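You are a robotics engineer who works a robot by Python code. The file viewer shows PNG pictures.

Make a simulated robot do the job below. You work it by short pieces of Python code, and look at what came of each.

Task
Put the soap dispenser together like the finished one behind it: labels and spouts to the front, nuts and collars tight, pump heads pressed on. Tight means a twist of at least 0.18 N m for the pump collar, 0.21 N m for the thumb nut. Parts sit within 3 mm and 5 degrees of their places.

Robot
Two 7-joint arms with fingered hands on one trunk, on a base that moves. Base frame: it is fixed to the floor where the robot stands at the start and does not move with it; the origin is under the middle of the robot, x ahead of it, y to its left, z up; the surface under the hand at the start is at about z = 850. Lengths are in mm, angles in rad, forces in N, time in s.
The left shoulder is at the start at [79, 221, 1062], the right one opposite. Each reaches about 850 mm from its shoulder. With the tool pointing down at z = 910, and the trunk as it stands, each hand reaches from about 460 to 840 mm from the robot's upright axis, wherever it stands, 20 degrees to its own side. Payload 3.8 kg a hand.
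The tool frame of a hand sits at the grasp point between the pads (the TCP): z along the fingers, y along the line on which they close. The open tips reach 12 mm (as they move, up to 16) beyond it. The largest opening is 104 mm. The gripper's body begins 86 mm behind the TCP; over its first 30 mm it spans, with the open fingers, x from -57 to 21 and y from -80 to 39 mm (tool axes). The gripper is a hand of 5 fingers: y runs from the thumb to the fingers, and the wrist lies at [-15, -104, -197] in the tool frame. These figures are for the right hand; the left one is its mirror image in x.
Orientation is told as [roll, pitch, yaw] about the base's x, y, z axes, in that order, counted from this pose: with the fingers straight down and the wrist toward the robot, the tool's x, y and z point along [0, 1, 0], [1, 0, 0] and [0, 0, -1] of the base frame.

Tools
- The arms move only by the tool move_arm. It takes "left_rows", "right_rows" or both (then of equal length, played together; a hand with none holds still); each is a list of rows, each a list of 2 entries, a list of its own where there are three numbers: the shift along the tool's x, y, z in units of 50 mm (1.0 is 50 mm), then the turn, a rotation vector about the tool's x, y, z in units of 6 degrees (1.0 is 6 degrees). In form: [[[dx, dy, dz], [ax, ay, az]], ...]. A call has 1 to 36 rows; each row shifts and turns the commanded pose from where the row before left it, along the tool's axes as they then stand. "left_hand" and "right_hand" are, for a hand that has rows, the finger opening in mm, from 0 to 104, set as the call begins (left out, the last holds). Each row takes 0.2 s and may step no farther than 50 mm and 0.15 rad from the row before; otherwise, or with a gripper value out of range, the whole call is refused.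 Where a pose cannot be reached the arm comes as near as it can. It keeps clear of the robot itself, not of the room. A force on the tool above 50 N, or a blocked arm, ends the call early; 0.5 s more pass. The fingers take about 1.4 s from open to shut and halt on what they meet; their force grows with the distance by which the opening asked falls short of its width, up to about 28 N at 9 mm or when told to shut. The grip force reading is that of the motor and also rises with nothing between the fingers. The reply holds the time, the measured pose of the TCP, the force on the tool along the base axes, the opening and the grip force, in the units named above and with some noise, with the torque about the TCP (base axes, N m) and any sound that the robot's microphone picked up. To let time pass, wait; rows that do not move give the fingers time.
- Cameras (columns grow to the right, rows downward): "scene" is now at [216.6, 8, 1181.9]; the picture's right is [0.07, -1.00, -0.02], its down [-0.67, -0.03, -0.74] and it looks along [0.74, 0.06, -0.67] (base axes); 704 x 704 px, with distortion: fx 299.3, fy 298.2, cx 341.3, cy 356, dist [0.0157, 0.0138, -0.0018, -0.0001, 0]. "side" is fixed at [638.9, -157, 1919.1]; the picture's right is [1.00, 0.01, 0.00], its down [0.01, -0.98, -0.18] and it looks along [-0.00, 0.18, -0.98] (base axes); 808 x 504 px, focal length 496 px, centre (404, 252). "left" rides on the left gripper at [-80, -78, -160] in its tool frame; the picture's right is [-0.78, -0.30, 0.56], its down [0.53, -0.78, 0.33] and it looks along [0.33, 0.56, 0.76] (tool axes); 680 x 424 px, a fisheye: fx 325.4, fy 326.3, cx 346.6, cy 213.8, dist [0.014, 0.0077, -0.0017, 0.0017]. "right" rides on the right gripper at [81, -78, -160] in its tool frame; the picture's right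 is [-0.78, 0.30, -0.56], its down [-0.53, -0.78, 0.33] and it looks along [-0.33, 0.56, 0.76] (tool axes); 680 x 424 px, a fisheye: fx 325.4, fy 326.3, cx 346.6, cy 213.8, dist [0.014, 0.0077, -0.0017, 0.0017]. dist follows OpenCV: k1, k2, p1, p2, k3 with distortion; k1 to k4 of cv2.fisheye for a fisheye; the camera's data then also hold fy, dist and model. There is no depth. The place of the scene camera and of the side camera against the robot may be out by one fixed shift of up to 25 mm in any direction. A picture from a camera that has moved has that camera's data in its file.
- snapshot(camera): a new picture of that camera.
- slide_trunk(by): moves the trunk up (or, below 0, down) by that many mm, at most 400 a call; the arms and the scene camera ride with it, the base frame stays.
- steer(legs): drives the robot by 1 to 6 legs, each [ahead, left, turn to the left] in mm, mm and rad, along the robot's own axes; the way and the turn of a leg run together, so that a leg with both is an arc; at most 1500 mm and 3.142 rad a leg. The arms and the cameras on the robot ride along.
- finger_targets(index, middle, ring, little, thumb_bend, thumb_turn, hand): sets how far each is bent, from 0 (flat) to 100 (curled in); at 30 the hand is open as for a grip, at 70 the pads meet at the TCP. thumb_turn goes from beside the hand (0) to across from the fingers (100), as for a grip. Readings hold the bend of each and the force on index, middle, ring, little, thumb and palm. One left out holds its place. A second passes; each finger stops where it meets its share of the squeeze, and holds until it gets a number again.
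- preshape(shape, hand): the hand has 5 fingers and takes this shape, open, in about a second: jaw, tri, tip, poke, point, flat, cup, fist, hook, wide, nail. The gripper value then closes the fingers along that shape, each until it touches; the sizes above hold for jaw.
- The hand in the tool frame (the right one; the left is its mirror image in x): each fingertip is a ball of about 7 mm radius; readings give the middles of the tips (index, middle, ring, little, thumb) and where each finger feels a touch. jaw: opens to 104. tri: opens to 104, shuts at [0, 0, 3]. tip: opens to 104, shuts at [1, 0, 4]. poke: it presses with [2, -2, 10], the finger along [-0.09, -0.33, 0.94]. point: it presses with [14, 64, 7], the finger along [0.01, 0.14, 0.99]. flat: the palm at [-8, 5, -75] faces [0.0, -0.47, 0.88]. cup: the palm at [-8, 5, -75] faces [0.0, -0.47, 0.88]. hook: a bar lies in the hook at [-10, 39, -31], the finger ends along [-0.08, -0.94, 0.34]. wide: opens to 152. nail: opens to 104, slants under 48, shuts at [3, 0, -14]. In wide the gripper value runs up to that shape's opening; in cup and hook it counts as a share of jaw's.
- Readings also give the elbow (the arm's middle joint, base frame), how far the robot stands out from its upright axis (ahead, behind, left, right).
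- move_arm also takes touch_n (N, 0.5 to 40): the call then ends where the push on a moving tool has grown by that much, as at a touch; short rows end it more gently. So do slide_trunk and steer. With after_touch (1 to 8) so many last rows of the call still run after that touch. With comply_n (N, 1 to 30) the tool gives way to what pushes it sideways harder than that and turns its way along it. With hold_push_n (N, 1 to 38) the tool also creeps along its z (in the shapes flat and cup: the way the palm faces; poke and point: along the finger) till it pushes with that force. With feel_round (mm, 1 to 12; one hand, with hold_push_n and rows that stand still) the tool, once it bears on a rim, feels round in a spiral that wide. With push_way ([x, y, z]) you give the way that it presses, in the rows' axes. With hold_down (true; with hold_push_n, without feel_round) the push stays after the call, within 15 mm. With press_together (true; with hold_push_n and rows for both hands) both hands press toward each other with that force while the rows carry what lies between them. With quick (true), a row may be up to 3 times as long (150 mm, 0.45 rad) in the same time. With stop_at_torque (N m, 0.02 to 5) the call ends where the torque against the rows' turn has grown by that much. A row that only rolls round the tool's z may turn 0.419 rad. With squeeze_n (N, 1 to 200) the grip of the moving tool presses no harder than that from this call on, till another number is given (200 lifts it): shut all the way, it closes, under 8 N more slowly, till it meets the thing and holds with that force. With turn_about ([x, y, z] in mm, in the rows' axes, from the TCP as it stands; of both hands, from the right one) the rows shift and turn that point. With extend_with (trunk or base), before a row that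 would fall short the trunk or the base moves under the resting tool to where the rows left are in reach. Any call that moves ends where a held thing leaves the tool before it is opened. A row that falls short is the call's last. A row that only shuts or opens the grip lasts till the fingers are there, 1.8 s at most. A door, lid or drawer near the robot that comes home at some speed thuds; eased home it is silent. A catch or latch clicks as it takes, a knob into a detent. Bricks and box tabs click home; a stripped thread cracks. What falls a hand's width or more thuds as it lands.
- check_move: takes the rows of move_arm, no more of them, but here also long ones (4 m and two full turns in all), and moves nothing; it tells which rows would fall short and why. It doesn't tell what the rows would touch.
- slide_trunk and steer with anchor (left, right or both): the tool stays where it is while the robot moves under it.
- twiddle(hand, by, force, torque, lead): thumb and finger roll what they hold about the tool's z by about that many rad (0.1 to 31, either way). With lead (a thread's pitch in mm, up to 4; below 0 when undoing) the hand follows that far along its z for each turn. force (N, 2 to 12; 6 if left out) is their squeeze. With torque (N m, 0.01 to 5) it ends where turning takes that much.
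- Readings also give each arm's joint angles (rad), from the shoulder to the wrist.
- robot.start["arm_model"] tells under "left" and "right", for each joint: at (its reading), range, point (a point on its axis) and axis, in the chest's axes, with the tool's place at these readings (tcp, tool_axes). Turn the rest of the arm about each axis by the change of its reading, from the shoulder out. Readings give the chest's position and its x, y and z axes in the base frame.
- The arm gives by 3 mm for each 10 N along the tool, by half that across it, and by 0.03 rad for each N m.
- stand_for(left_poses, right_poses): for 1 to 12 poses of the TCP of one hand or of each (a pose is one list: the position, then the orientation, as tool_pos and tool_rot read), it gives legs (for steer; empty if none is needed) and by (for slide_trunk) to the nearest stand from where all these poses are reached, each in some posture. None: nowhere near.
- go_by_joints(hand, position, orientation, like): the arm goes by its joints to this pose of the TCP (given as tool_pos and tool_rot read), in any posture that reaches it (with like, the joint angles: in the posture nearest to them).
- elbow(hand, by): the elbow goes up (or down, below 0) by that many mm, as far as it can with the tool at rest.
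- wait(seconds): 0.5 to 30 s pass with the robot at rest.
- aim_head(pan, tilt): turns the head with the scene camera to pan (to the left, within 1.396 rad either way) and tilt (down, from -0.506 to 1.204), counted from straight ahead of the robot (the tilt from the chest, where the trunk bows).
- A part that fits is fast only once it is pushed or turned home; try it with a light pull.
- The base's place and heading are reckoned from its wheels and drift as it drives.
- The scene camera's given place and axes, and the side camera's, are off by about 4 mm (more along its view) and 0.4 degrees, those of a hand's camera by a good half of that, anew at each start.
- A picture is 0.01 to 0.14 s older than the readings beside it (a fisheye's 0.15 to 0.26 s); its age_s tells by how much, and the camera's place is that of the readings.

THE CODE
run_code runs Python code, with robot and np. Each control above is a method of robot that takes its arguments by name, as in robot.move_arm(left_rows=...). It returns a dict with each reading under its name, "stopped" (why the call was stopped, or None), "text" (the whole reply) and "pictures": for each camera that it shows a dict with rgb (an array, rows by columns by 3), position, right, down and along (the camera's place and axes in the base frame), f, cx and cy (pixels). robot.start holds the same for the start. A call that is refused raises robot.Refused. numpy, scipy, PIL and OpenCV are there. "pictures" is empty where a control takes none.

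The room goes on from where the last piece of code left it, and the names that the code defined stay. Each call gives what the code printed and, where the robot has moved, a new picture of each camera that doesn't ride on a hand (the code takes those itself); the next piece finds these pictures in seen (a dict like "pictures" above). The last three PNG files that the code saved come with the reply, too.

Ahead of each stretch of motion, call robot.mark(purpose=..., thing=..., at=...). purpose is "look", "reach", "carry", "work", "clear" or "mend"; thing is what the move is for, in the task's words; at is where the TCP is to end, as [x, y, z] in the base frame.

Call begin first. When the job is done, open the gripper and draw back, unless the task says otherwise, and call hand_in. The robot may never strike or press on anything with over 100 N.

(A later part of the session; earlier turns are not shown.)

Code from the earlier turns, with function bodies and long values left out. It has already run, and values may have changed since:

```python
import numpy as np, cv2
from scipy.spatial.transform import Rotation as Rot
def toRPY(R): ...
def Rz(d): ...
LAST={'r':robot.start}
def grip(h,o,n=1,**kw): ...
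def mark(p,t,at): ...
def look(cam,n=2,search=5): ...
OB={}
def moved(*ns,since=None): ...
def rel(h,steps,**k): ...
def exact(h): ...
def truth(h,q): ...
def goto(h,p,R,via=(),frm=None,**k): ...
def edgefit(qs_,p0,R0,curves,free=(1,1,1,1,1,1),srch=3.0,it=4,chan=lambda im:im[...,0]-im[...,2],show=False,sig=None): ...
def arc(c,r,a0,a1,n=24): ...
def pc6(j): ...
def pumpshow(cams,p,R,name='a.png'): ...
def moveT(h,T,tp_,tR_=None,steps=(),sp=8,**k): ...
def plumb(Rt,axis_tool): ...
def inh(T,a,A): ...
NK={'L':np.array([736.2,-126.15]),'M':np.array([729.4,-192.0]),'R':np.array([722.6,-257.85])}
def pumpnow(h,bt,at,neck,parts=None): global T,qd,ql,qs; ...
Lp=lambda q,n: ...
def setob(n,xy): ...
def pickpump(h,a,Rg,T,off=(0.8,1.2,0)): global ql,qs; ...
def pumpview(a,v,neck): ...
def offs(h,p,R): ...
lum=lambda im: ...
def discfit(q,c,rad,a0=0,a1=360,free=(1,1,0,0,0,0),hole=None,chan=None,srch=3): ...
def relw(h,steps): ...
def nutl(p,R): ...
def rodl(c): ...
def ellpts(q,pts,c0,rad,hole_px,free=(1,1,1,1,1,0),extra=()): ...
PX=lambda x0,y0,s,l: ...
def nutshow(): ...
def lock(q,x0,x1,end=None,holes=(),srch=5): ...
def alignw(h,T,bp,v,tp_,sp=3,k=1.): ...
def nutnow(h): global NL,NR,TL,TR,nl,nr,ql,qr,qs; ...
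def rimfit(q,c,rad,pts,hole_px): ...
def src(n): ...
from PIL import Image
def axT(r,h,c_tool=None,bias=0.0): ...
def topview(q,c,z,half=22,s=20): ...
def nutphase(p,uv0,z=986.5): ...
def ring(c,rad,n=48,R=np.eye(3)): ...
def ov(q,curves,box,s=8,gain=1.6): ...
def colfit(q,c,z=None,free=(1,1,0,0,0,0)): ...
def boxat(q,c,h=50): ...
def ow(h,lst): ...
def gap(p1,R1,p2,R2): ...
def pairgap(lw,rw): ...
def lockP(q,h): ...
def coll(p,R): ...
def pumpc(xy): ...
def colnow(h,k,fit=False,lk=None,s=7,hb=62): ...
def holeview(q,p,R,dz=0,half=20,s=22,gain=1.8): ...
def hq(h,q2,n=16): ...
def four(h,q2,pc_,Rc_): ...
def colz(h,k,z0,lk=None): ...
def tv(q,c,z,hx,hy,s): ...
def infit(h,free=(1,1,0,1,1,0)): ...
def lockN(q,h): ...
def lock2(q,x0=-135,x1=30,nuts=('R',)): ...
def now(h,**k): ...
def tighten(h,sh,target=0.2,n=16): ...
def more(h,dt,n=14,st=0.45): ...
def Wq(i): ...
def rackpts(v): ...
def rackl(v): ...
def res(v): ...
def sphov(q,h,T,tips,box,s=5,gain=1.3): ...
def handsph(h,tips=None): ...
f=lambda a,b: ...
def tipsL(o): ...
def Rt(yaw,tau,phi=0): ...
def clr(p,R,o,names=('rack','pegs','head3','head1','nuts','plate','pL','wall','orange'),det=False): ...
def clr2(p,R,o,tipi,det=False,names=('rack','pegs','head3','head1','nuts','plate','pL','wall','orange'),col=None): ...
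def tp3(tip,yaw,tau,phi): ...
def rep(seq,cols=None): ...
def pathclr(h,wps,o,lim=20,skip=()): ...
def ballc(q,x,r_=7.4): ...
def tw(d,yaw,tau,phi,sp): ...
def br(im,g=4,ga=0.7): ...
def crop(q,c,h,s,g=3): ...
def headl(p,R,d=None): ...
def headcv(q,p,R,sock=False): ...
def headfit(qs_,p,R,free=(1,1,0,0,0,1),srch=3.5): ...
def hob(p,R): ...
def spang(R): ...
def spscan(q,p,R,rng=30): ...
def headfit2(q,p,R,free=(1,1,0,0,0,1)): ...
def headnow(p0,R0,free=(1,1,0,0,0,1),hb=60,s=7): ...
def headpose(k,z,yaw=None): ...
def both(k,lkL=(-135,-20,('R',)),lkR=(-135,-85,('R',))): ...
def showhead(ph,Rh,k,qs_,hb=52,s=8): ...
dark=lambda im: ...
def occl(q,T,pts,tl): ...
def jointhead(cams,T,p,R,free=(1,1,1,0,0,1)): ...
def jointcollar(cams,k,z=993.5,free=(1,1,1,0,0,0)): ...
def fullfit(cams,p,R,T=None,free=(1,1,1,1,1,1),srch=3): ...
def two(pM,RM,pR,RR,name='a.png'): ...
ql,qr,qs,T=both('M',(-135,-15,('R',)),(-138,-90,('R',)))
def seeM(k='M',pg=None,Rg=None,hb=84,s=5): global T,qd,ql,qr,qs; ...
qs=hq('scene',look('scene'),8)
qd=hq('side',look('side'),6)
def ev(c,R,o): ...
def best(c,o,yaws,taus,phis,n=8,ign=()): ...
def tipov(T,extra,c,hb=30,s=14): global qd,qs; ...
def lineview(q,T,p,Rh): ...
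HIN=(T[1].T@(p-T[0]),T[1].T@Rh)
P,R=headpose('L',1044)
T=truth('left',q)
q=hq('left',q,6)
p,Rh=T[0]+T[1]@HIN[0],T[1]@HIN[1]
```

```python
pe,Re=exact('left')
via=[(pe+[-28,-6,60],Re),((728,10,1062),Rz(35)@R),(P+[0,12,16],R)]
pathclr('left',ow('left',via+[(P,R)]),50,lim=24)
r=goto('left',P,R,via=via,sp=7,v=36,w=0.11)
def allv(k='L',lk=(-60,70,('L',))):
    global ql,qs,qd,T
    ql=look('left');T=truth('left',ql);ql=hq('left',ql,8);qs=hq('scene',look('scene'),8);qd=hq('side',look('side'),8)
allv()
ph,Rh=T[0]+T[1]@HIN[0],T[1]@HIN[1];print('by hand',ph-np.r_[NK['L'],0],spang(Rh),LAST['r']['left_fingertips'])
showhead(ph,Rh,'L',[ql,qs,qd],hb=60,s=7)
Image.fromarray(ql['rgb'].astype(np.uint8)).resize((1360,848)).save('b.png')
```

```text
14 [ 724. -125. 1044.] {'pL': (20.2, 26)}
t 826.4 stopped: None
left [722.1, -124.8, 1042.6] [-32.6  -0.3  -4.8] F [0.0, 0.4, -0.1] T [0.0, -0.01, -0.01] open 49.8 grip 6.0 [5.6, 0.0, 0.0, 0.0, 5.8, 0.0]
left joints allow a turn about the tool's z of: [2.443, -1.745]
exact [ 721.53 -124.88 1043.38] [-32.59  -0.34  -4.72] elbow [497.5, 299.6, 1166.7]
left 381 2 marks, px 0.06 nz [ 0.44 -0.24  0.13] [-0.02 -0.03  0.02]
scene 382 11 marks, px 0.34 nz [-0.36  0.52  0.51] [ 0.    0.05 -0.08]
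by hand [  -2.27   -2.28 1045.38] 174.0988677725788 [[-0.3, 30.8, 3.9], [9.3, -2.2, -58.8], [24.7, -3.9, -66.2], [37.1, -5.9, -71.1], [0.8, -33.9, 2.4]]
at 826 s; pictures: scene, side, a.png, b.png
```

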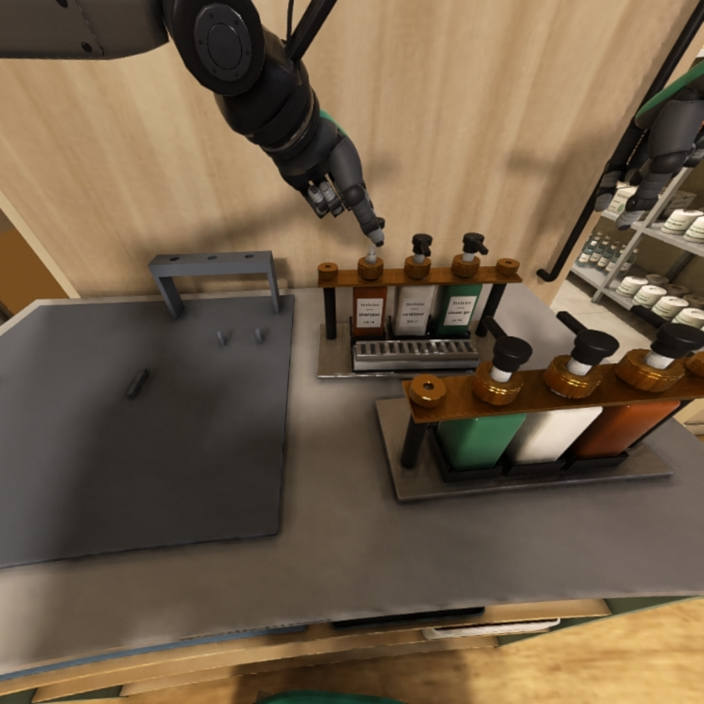

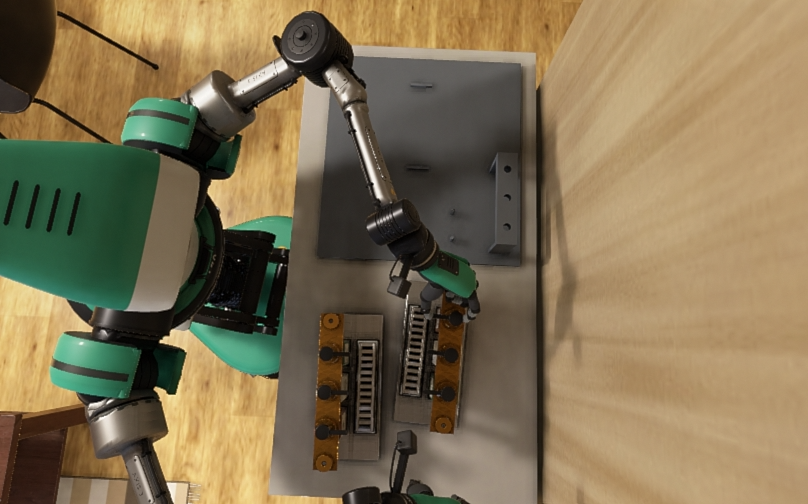

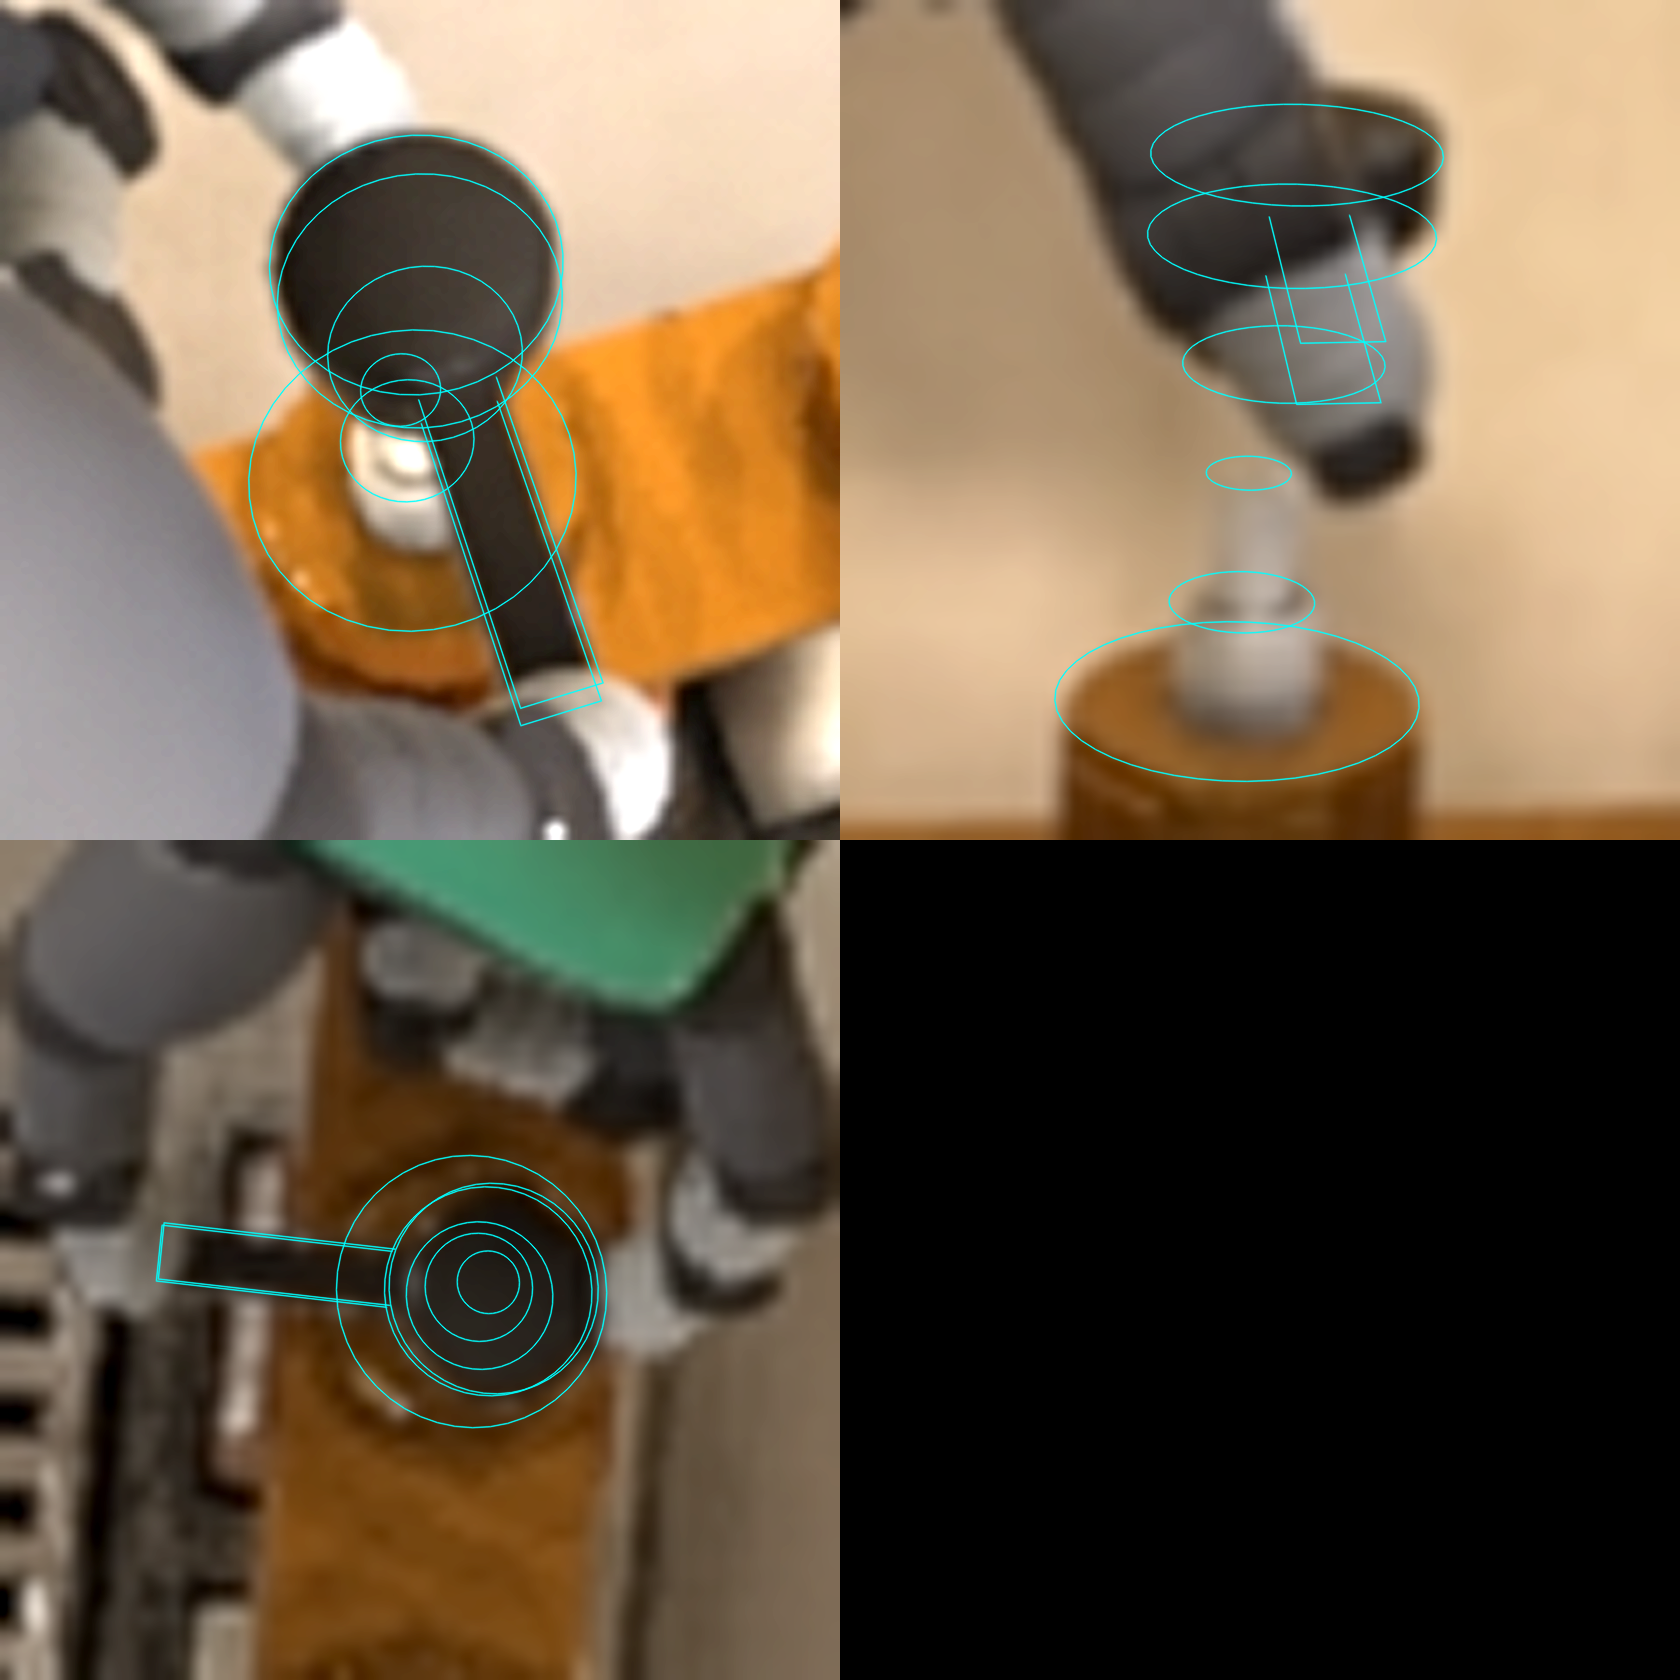

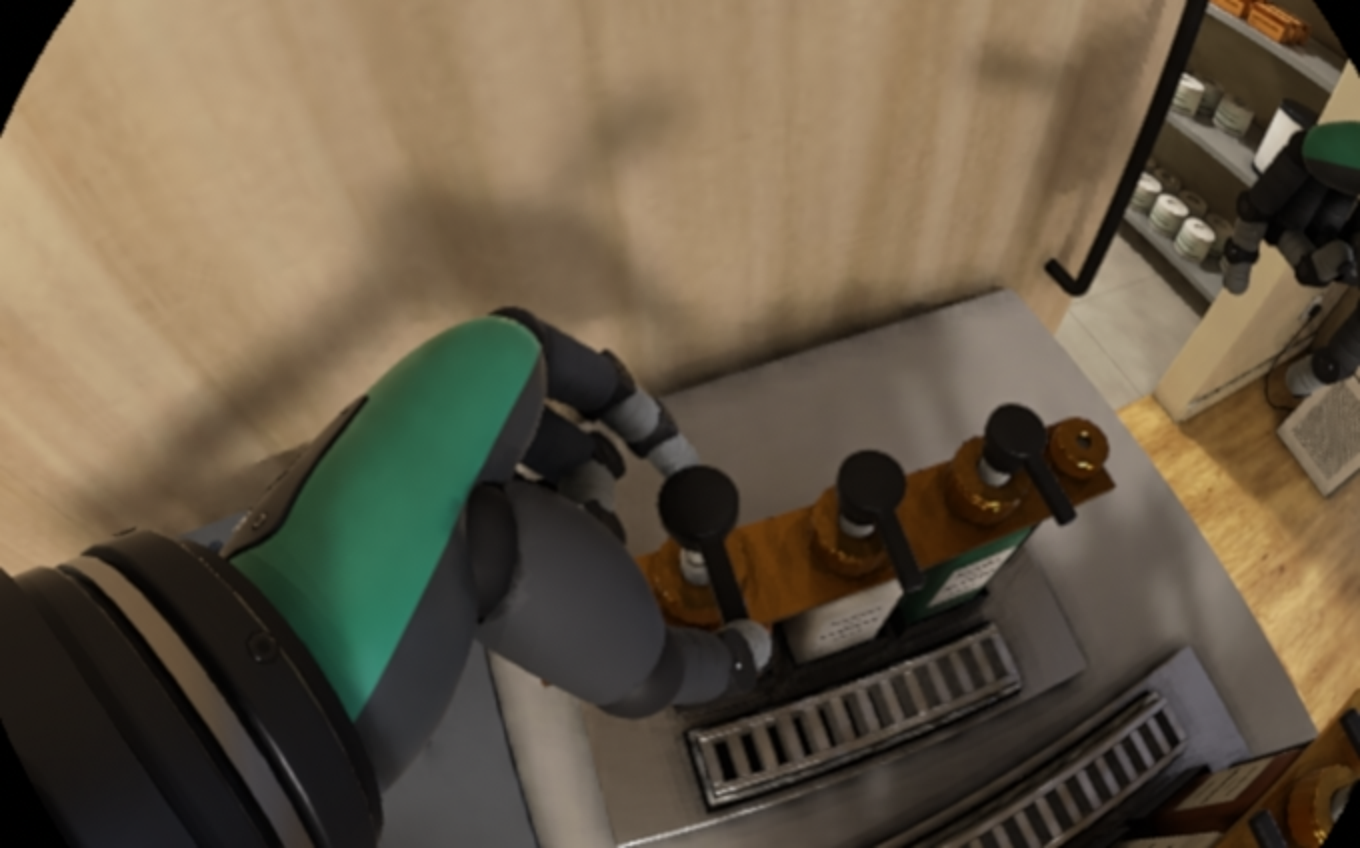

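```python
b=boxat(q,p+Rh@[0,0,0],1) 
T378=q  # picture taken just after the lift
def inhand(qq,Tq,hin,s=16,hb=27,g=3.0,roll=0,d=(0,0,0)):
    pp,RR=Tq[0]+Tq[1]@hin[0],Tq[1]@hin[1]
    Rr=Rot.from_euler('x',roll,degrees=True).as_matrix();pp=pp+RR@(np.array(d)+np.array([0,0,-3.5])-Rr@[0,0,-3.5]);RR=RR@Rr
    b=boxat(qq,Tq[0]+Tq[1]@hin[0]+Tq[1]@hin[1]@[2,0,-6],hb)
    return ov(qq,headl(pp,RR),b,s,g),ov(qq,[],b,s,g)
Tq=truth('left',q)
a,b_=inhand(q,Tq,HIN,g=5);c_,d_=inhand(ql,T,HIN,g=3.5)
Image.fromarray(np.vstack([np.hstack([a,b_]),np.hstack([c_,d_])])).save('a.png')
```

```text
at 826 s; pictures: a.png
```

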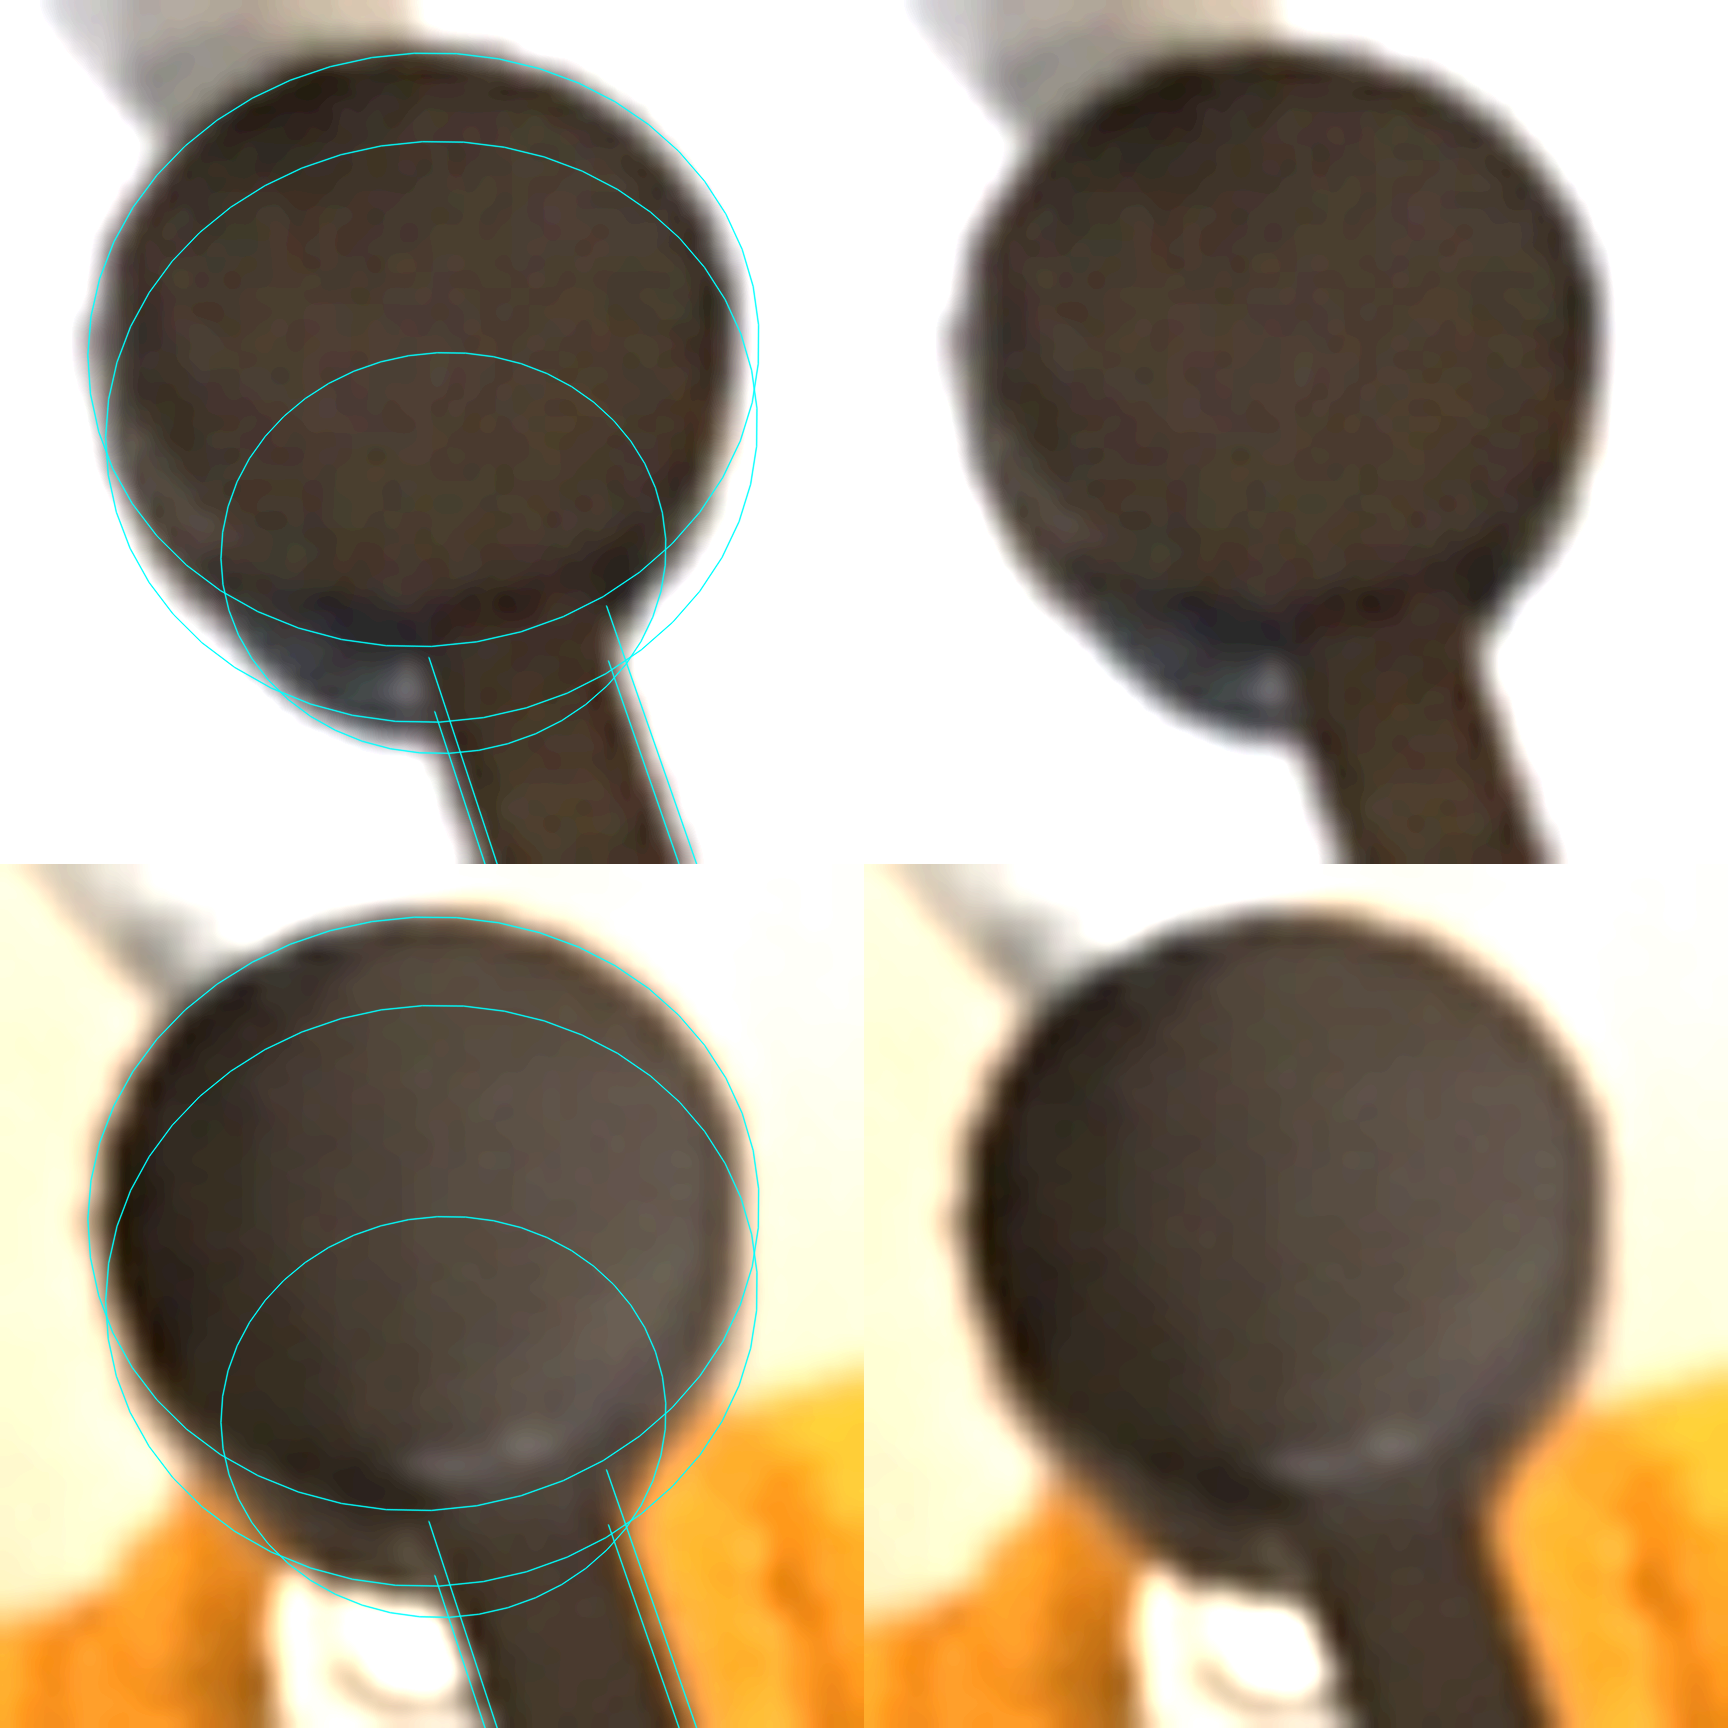

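```python
def capfit(qq,c,a0,a1,r_=12.8,sp=174):
    cv=[arc((0,0,-1.0),r_,a,b,24) for a,b in zip(a0,a1)]
    pp,_=edgefit([qq],np.array(c,float),np.eye(3),lambda j:cv,free=(1,1,0,0,0,0),chan=dark,srch=2,it=6);return pp
qd=hq('side',look('side'),20)
res={}
for k,z in (('L',1046),('M',1023.3),('R',1023.3)):
    c0=np.r_[NK[k]+(np.array([-2,-2]) if k=='L' else 0),z]
    res[k]=capfit(qd,c0,(35,205) if k=='L' else (-150,),(145,310) if k=='L' else (145,));print(k,res[k][:2]-NK[k])
cv=[ring(res[k]-[0,0,1],12.8) for k in res]+[ring((*NK[k],993.7),17.8) for k in res]
b=boxat(qd,np.r_[NK['M'],1020],55)
Image.fromarray(np.hstack([ov(qd,cv,b,15,3)[:,400:1250],ov(qd,[],b,15,3)[:,400:1250]])).save('a.png')
ql2,sh=lock2(ql,-135,80,('R',));print(sh)
for k in 'MR':
    pj,Rj=headfit2(ql2,np.r_[NK[k],1023.3],Rz(174));print(k,pj[:2]-NK[k],spang(Rj))
pj,Rj=jointhead([ql2],(T[0]+sh,T[1]),ph+sh,Rh,free=(1,1,0,0,0,1));print('L',pj-np.r_[NK['L'],0],spang(Rj))
```

```text
edgefit [ 735.68 -129.1  1046.  ] [0. 0. 0.] n 48 med px 0.34
L [-0.52 -2.95]
edgefit [ 729.09 -192.92 1023.3 ] [0. 0. 0.] n 22 med px 0.19
M [-0.31 -0.92]
edgefit [ 722.66 -258.85 1023.3 ] [0. 0. 0.] n 20 med px 0.19
R [ 0.06 -1.  ]
edgefit [ 729.11 -190.67  972.  ] [ 0.    0.   84.15] n 76 med px 0.13
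[ 0.19 -1.63 -0.  ]
edgefit [ 727.74 -192.91 1023.3 ] [  0.   0. 174.] n 43 med px 0.24
edgefit [ 727.74 -192.9  1023.3 ] [  0.     0.   172.24] n 76 med px 0.28
M [-1.66 -0.9 ] 172.2389644556843
edgefit [ 721.31 -259.01 1023.3 ] [  0.   0. 174.] n 38 med px 0.22
edgefit [ 721.2  -259.22 1023.3 ] [  0.     0.   176.37] n 72 med px 0.19
R [-1.4  -1.37] 176.36690740496005
edgefit [ 733.8  -129.98 1045.38] [ -0.12   0.17 173.6 ] n 64 med px 0.43
L [  -2.4    -3.83 1045.38] 173.60169470517863
at 826 s; pictures: a.png
```

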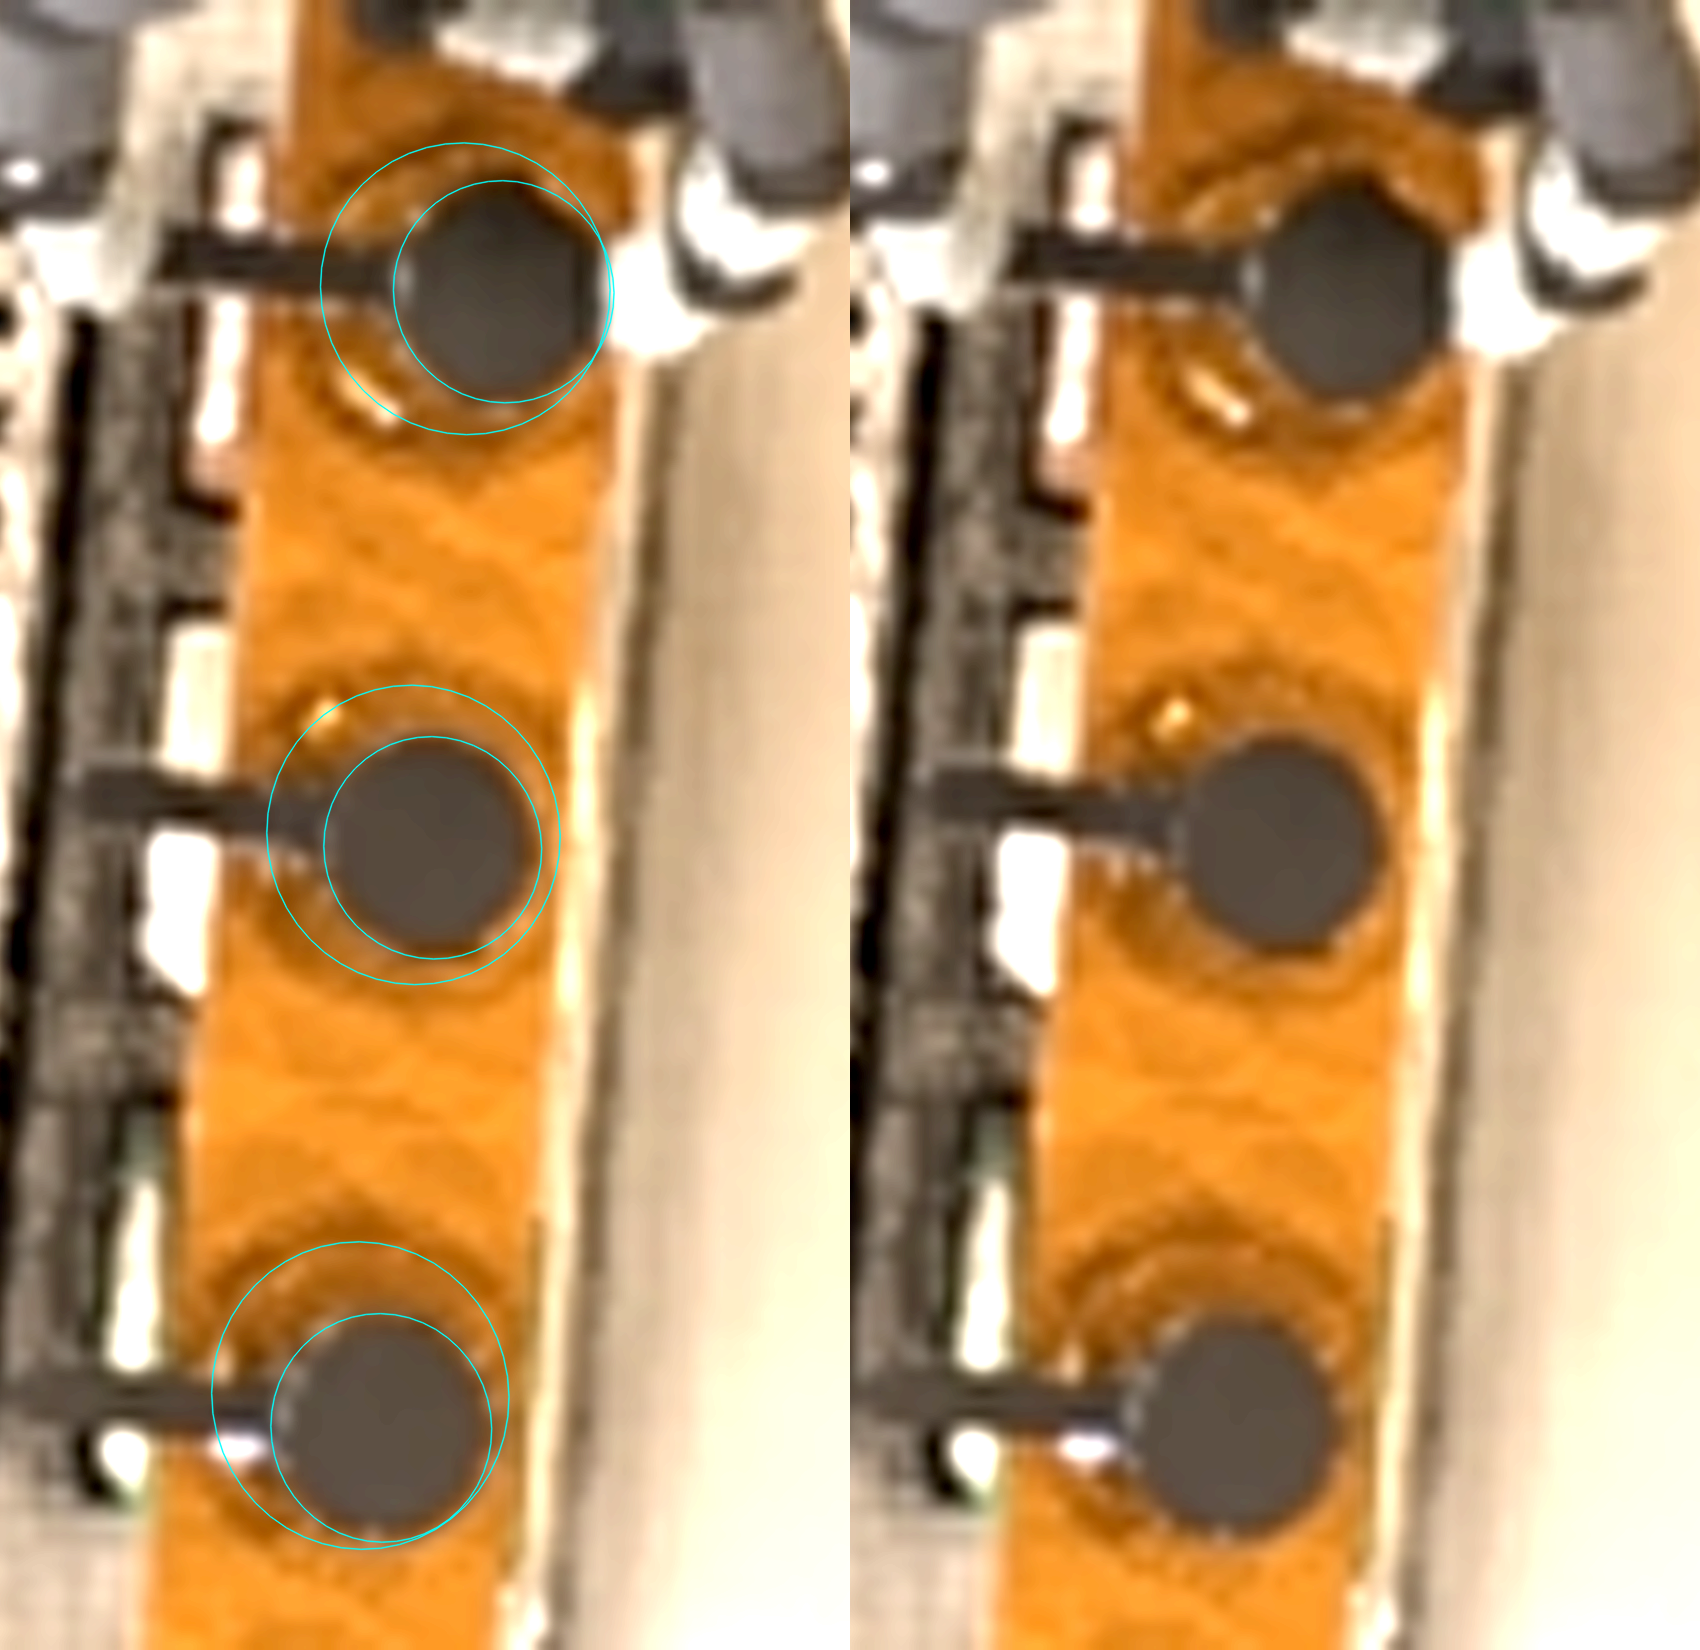

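```python
r=rel('left',[((0.4,1.3,-9),0,4)],touch_n=3)
def measL(dz=0):
    global ql2,pj,Rj,qd,ph,Rh
    allv();qd=hq('side',look('side'),16)
    ql2,sh=lock2(ql,-135,80,('R',));T2=(T[0]+sh,T[1]);ph,Rh=T2[0]+T2[1]@HIN[0],T2[1]@HIN[1]
    pm,Rm=headfit2(ql2,np.r_[NK['M'],1023.3],Rz(173))
    pj,Rj=jointhead([ql2],T2,ph,Rh,free=(1,1,0,0,0,1))
    s_=capfit(qd,np.r_[NK['L']+np.array([-0.3,-1]),ph[2]+0.7],(35,205),(145,310))
    print('>> hand cam L',pj-np.r_[NK['L'],0],spang(Rj),'M',pm[:2]-NK['M'],'side L',s_[:2]-NK['L'],'(M,R: -0.13,-0.96)')
    showhead(pj,Rj,'L',[ql2,qs,qd],hb=60,s=7)
measL()
```

```text
t 827.7 stopped: None
left [721.0, -122.9, 1035.4] [-32.7  -0.2  -4.6] F [-0.6, 0.5, 0.4] T [0.01, -0.04, -0.01] open 49.8 grip 6.1 [5.6, 0.1, 0.0, 0.1, 5.7, 0.0]
left joints allow a turn about the tool's z of: [2.443, -1.92]
exact [ 721.42 -122.63 1034.99] [-32.73  -0.31  -4.7 ] elbow [494.7, 304.0, 1163.6]
left 385 0 marks, px -1.00 nz [0. 0. 0.] [0. 0. 0.]
scene 386 11 marks, px 0.27 nz [ 0.05 -0.06  0.2 ] [ 0.02  0.02 -0.02]
edgefit [ 726.45 -197.94  972.  ] [ 0.    0.   84.15] n 45 med px 0.21
edgefit [ 729.14 -194.79 1023.3 ] [  0.   0. 173.] n 7 med px 0.04
edgefit [ 727.92 -193.94 1023.3 ] [   0.      0.   -155.44] n 10 med px 0.37
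edgefit [ 736.84 -119.87 1035.64] [  0.02   0.2  173.43] n 64 med px 0.4
edgefit [ 735.56 -127.06 1036.34] [0. 0. 0.] n 48 med px 0.34
>> hand cam L [   0.64    6.28 1035.64] 173.43073300198347 M [-1.48 -1.94] side L [-0.64 -0.91] (M,R: -0.13,-0.96)
at 828 s; pictures: scene, side, a.png
```

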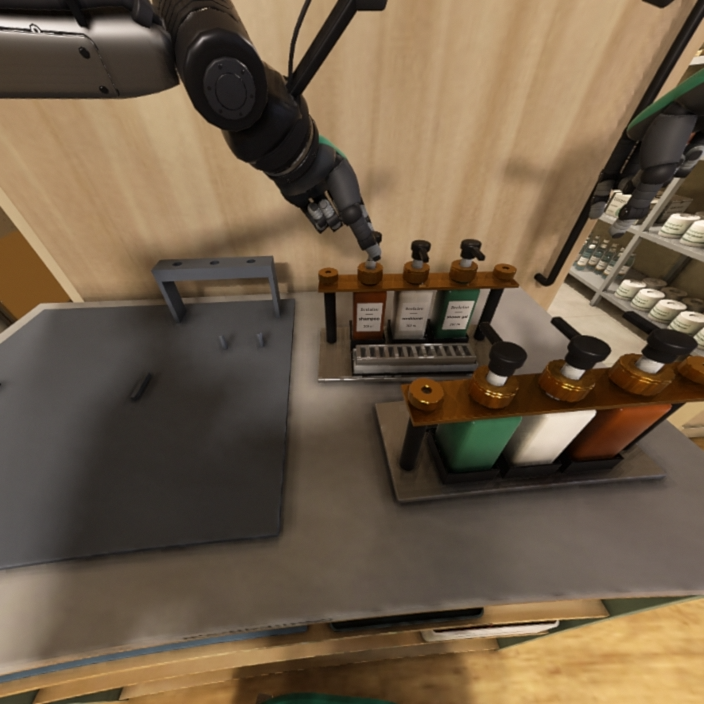

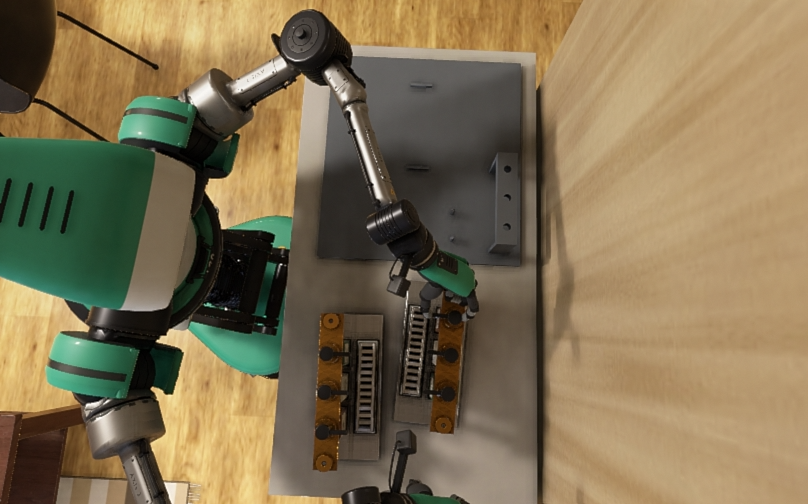

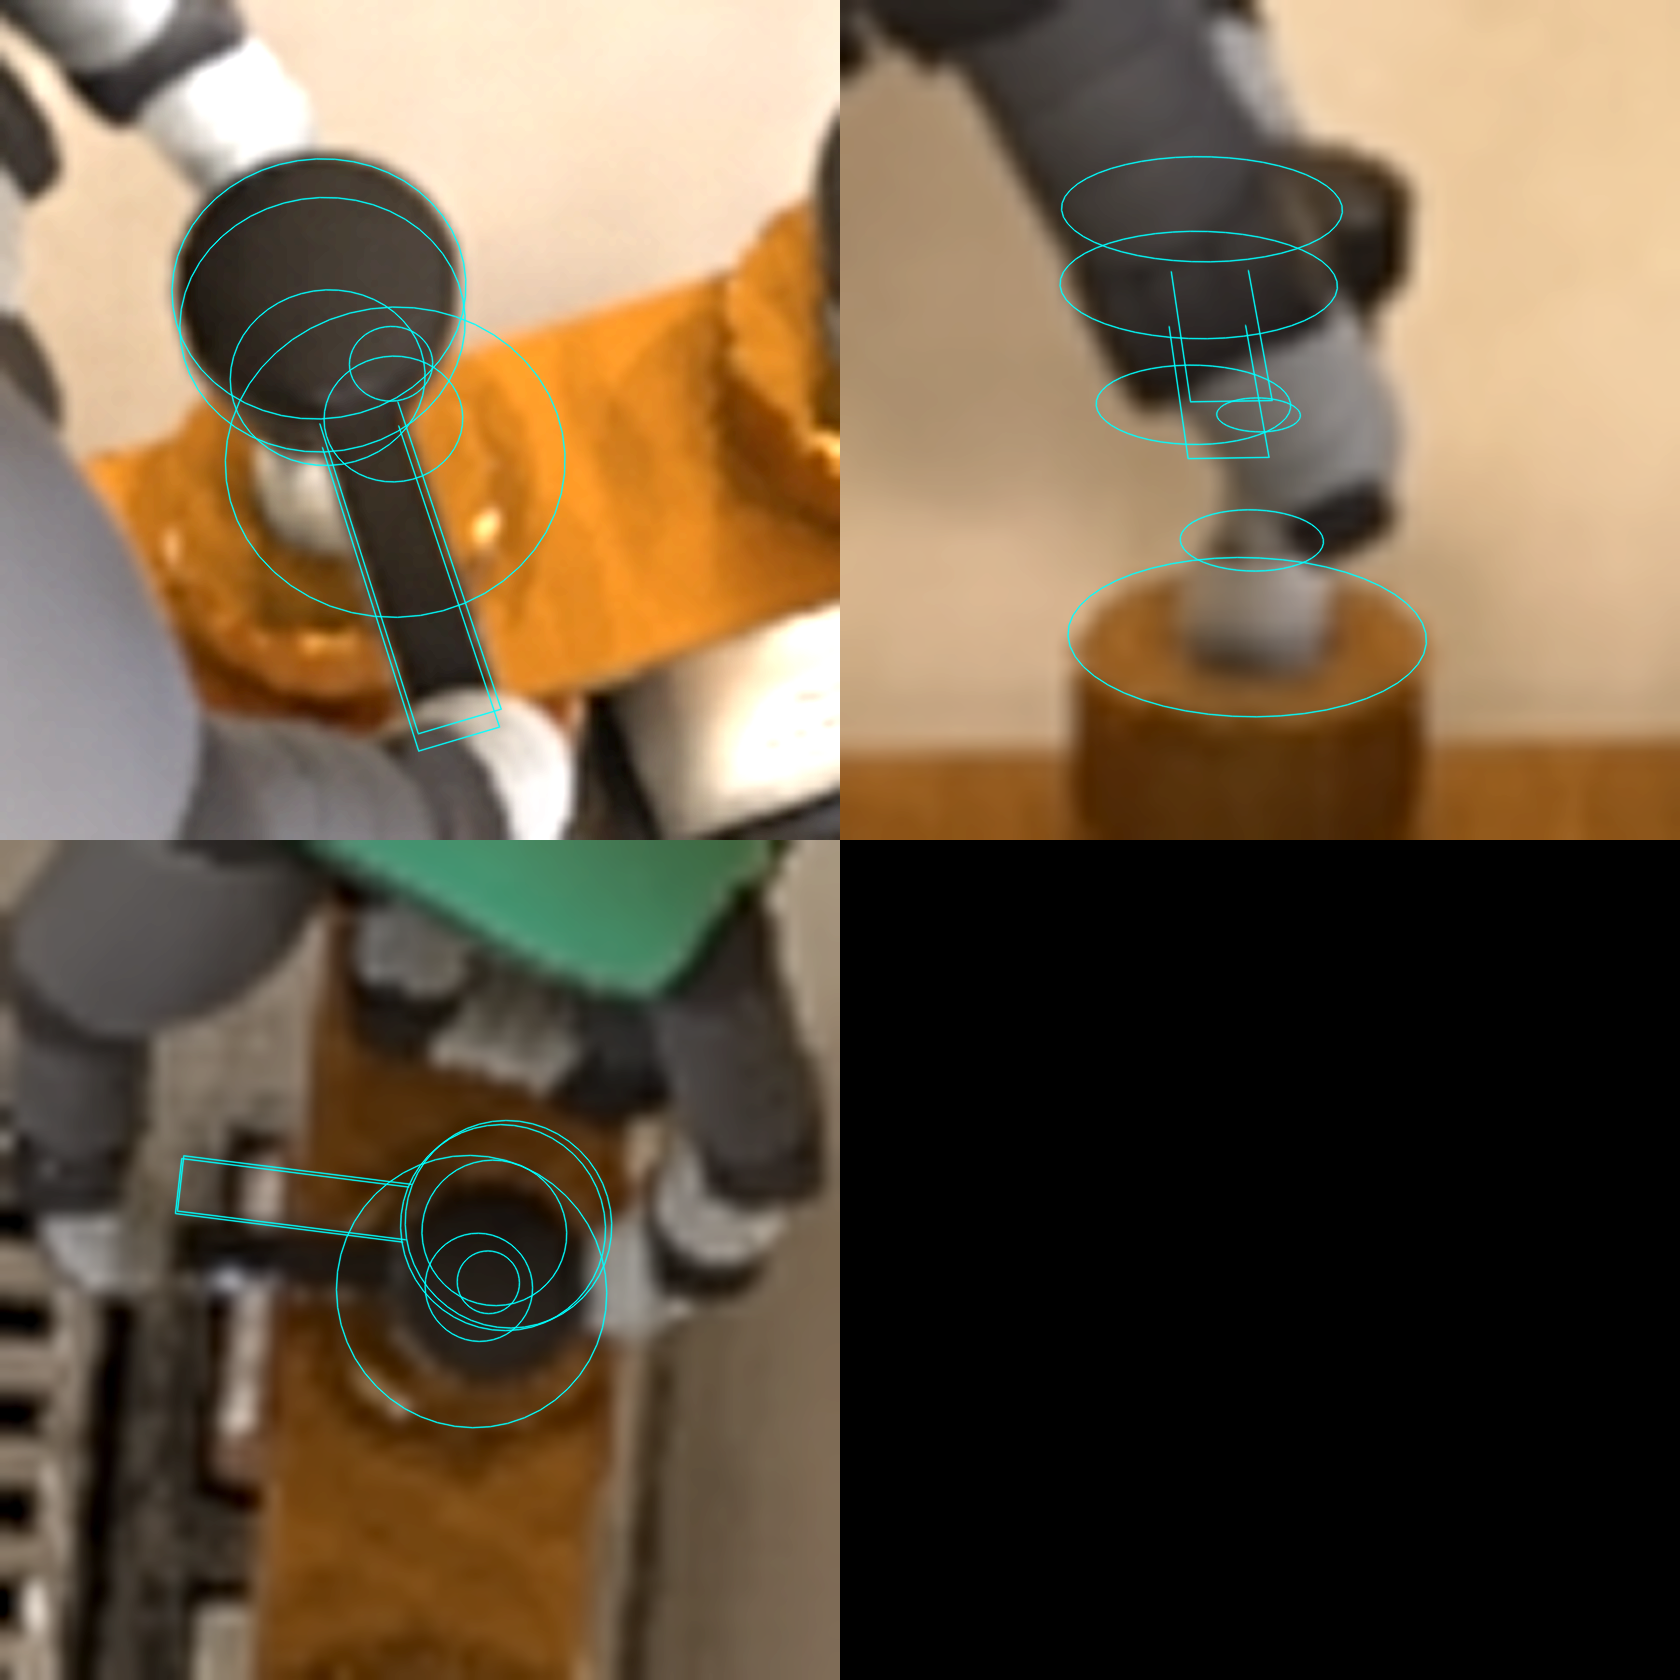

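```python
def relM():
    global pj,Rj,ql2
    pm,Rm=headfit2(ql,np.r_[NK['M'],1023.3],Rz(173));pr_,Rr_=headfit2(ql,np.r_[NK['R'],1023.3],Rz(176))
    sh=np.r_[NK['M']+np.array([-1.66,-0.9])-pm[:2],0];ql2=dict(ql);ql2['position']=ql['position']+sh
    T2=(T[0]+sh,T[1]);ph,Rh=T2[0]+T2[1]@HIN[0],T2[1]@HIN[1]
    pj,Rj=jointhead([ql2],T2,ph,Rh,free=(1,1,0,0,0,1))
    print('>> shift',sh,'L',pj-np.r_[NK['L'],0],spang(Rj),'R',pr_[:2]+sh[:2]-NK['R'])
    showhead(pj,Rj,'L',[ql2,qs,qd],hb=60,s=7)
relM()
```

```text
edgefit [ 725.55 -186.94 1023.3 ] [  0.   0. 173.] n 41 med px 0.19
edgefit [ 725.57 -186.94 1023.3 ] [  0.     0.   172.73] n 70 med px 0.18
edgefit [ 719.03 -251.71 1023.3 ] [  0.   0. 176.] n 43 med px 0.29
edgefit [ 718.98 -251.84 1023.3 ] [  0.     0.   177.58] n 73 med px 0.26
edgefit [ 736.17 -131.47 1035.64] [  0.02   0.2  173.43] n 64 med px 0.4
>> shift [ 2.17 -5.96  0.  ] L [  -0.03   -5.32 1035.64] 173.43074124943132 R [-1.45  0.05]
at 828 s; pictures: a.png
```

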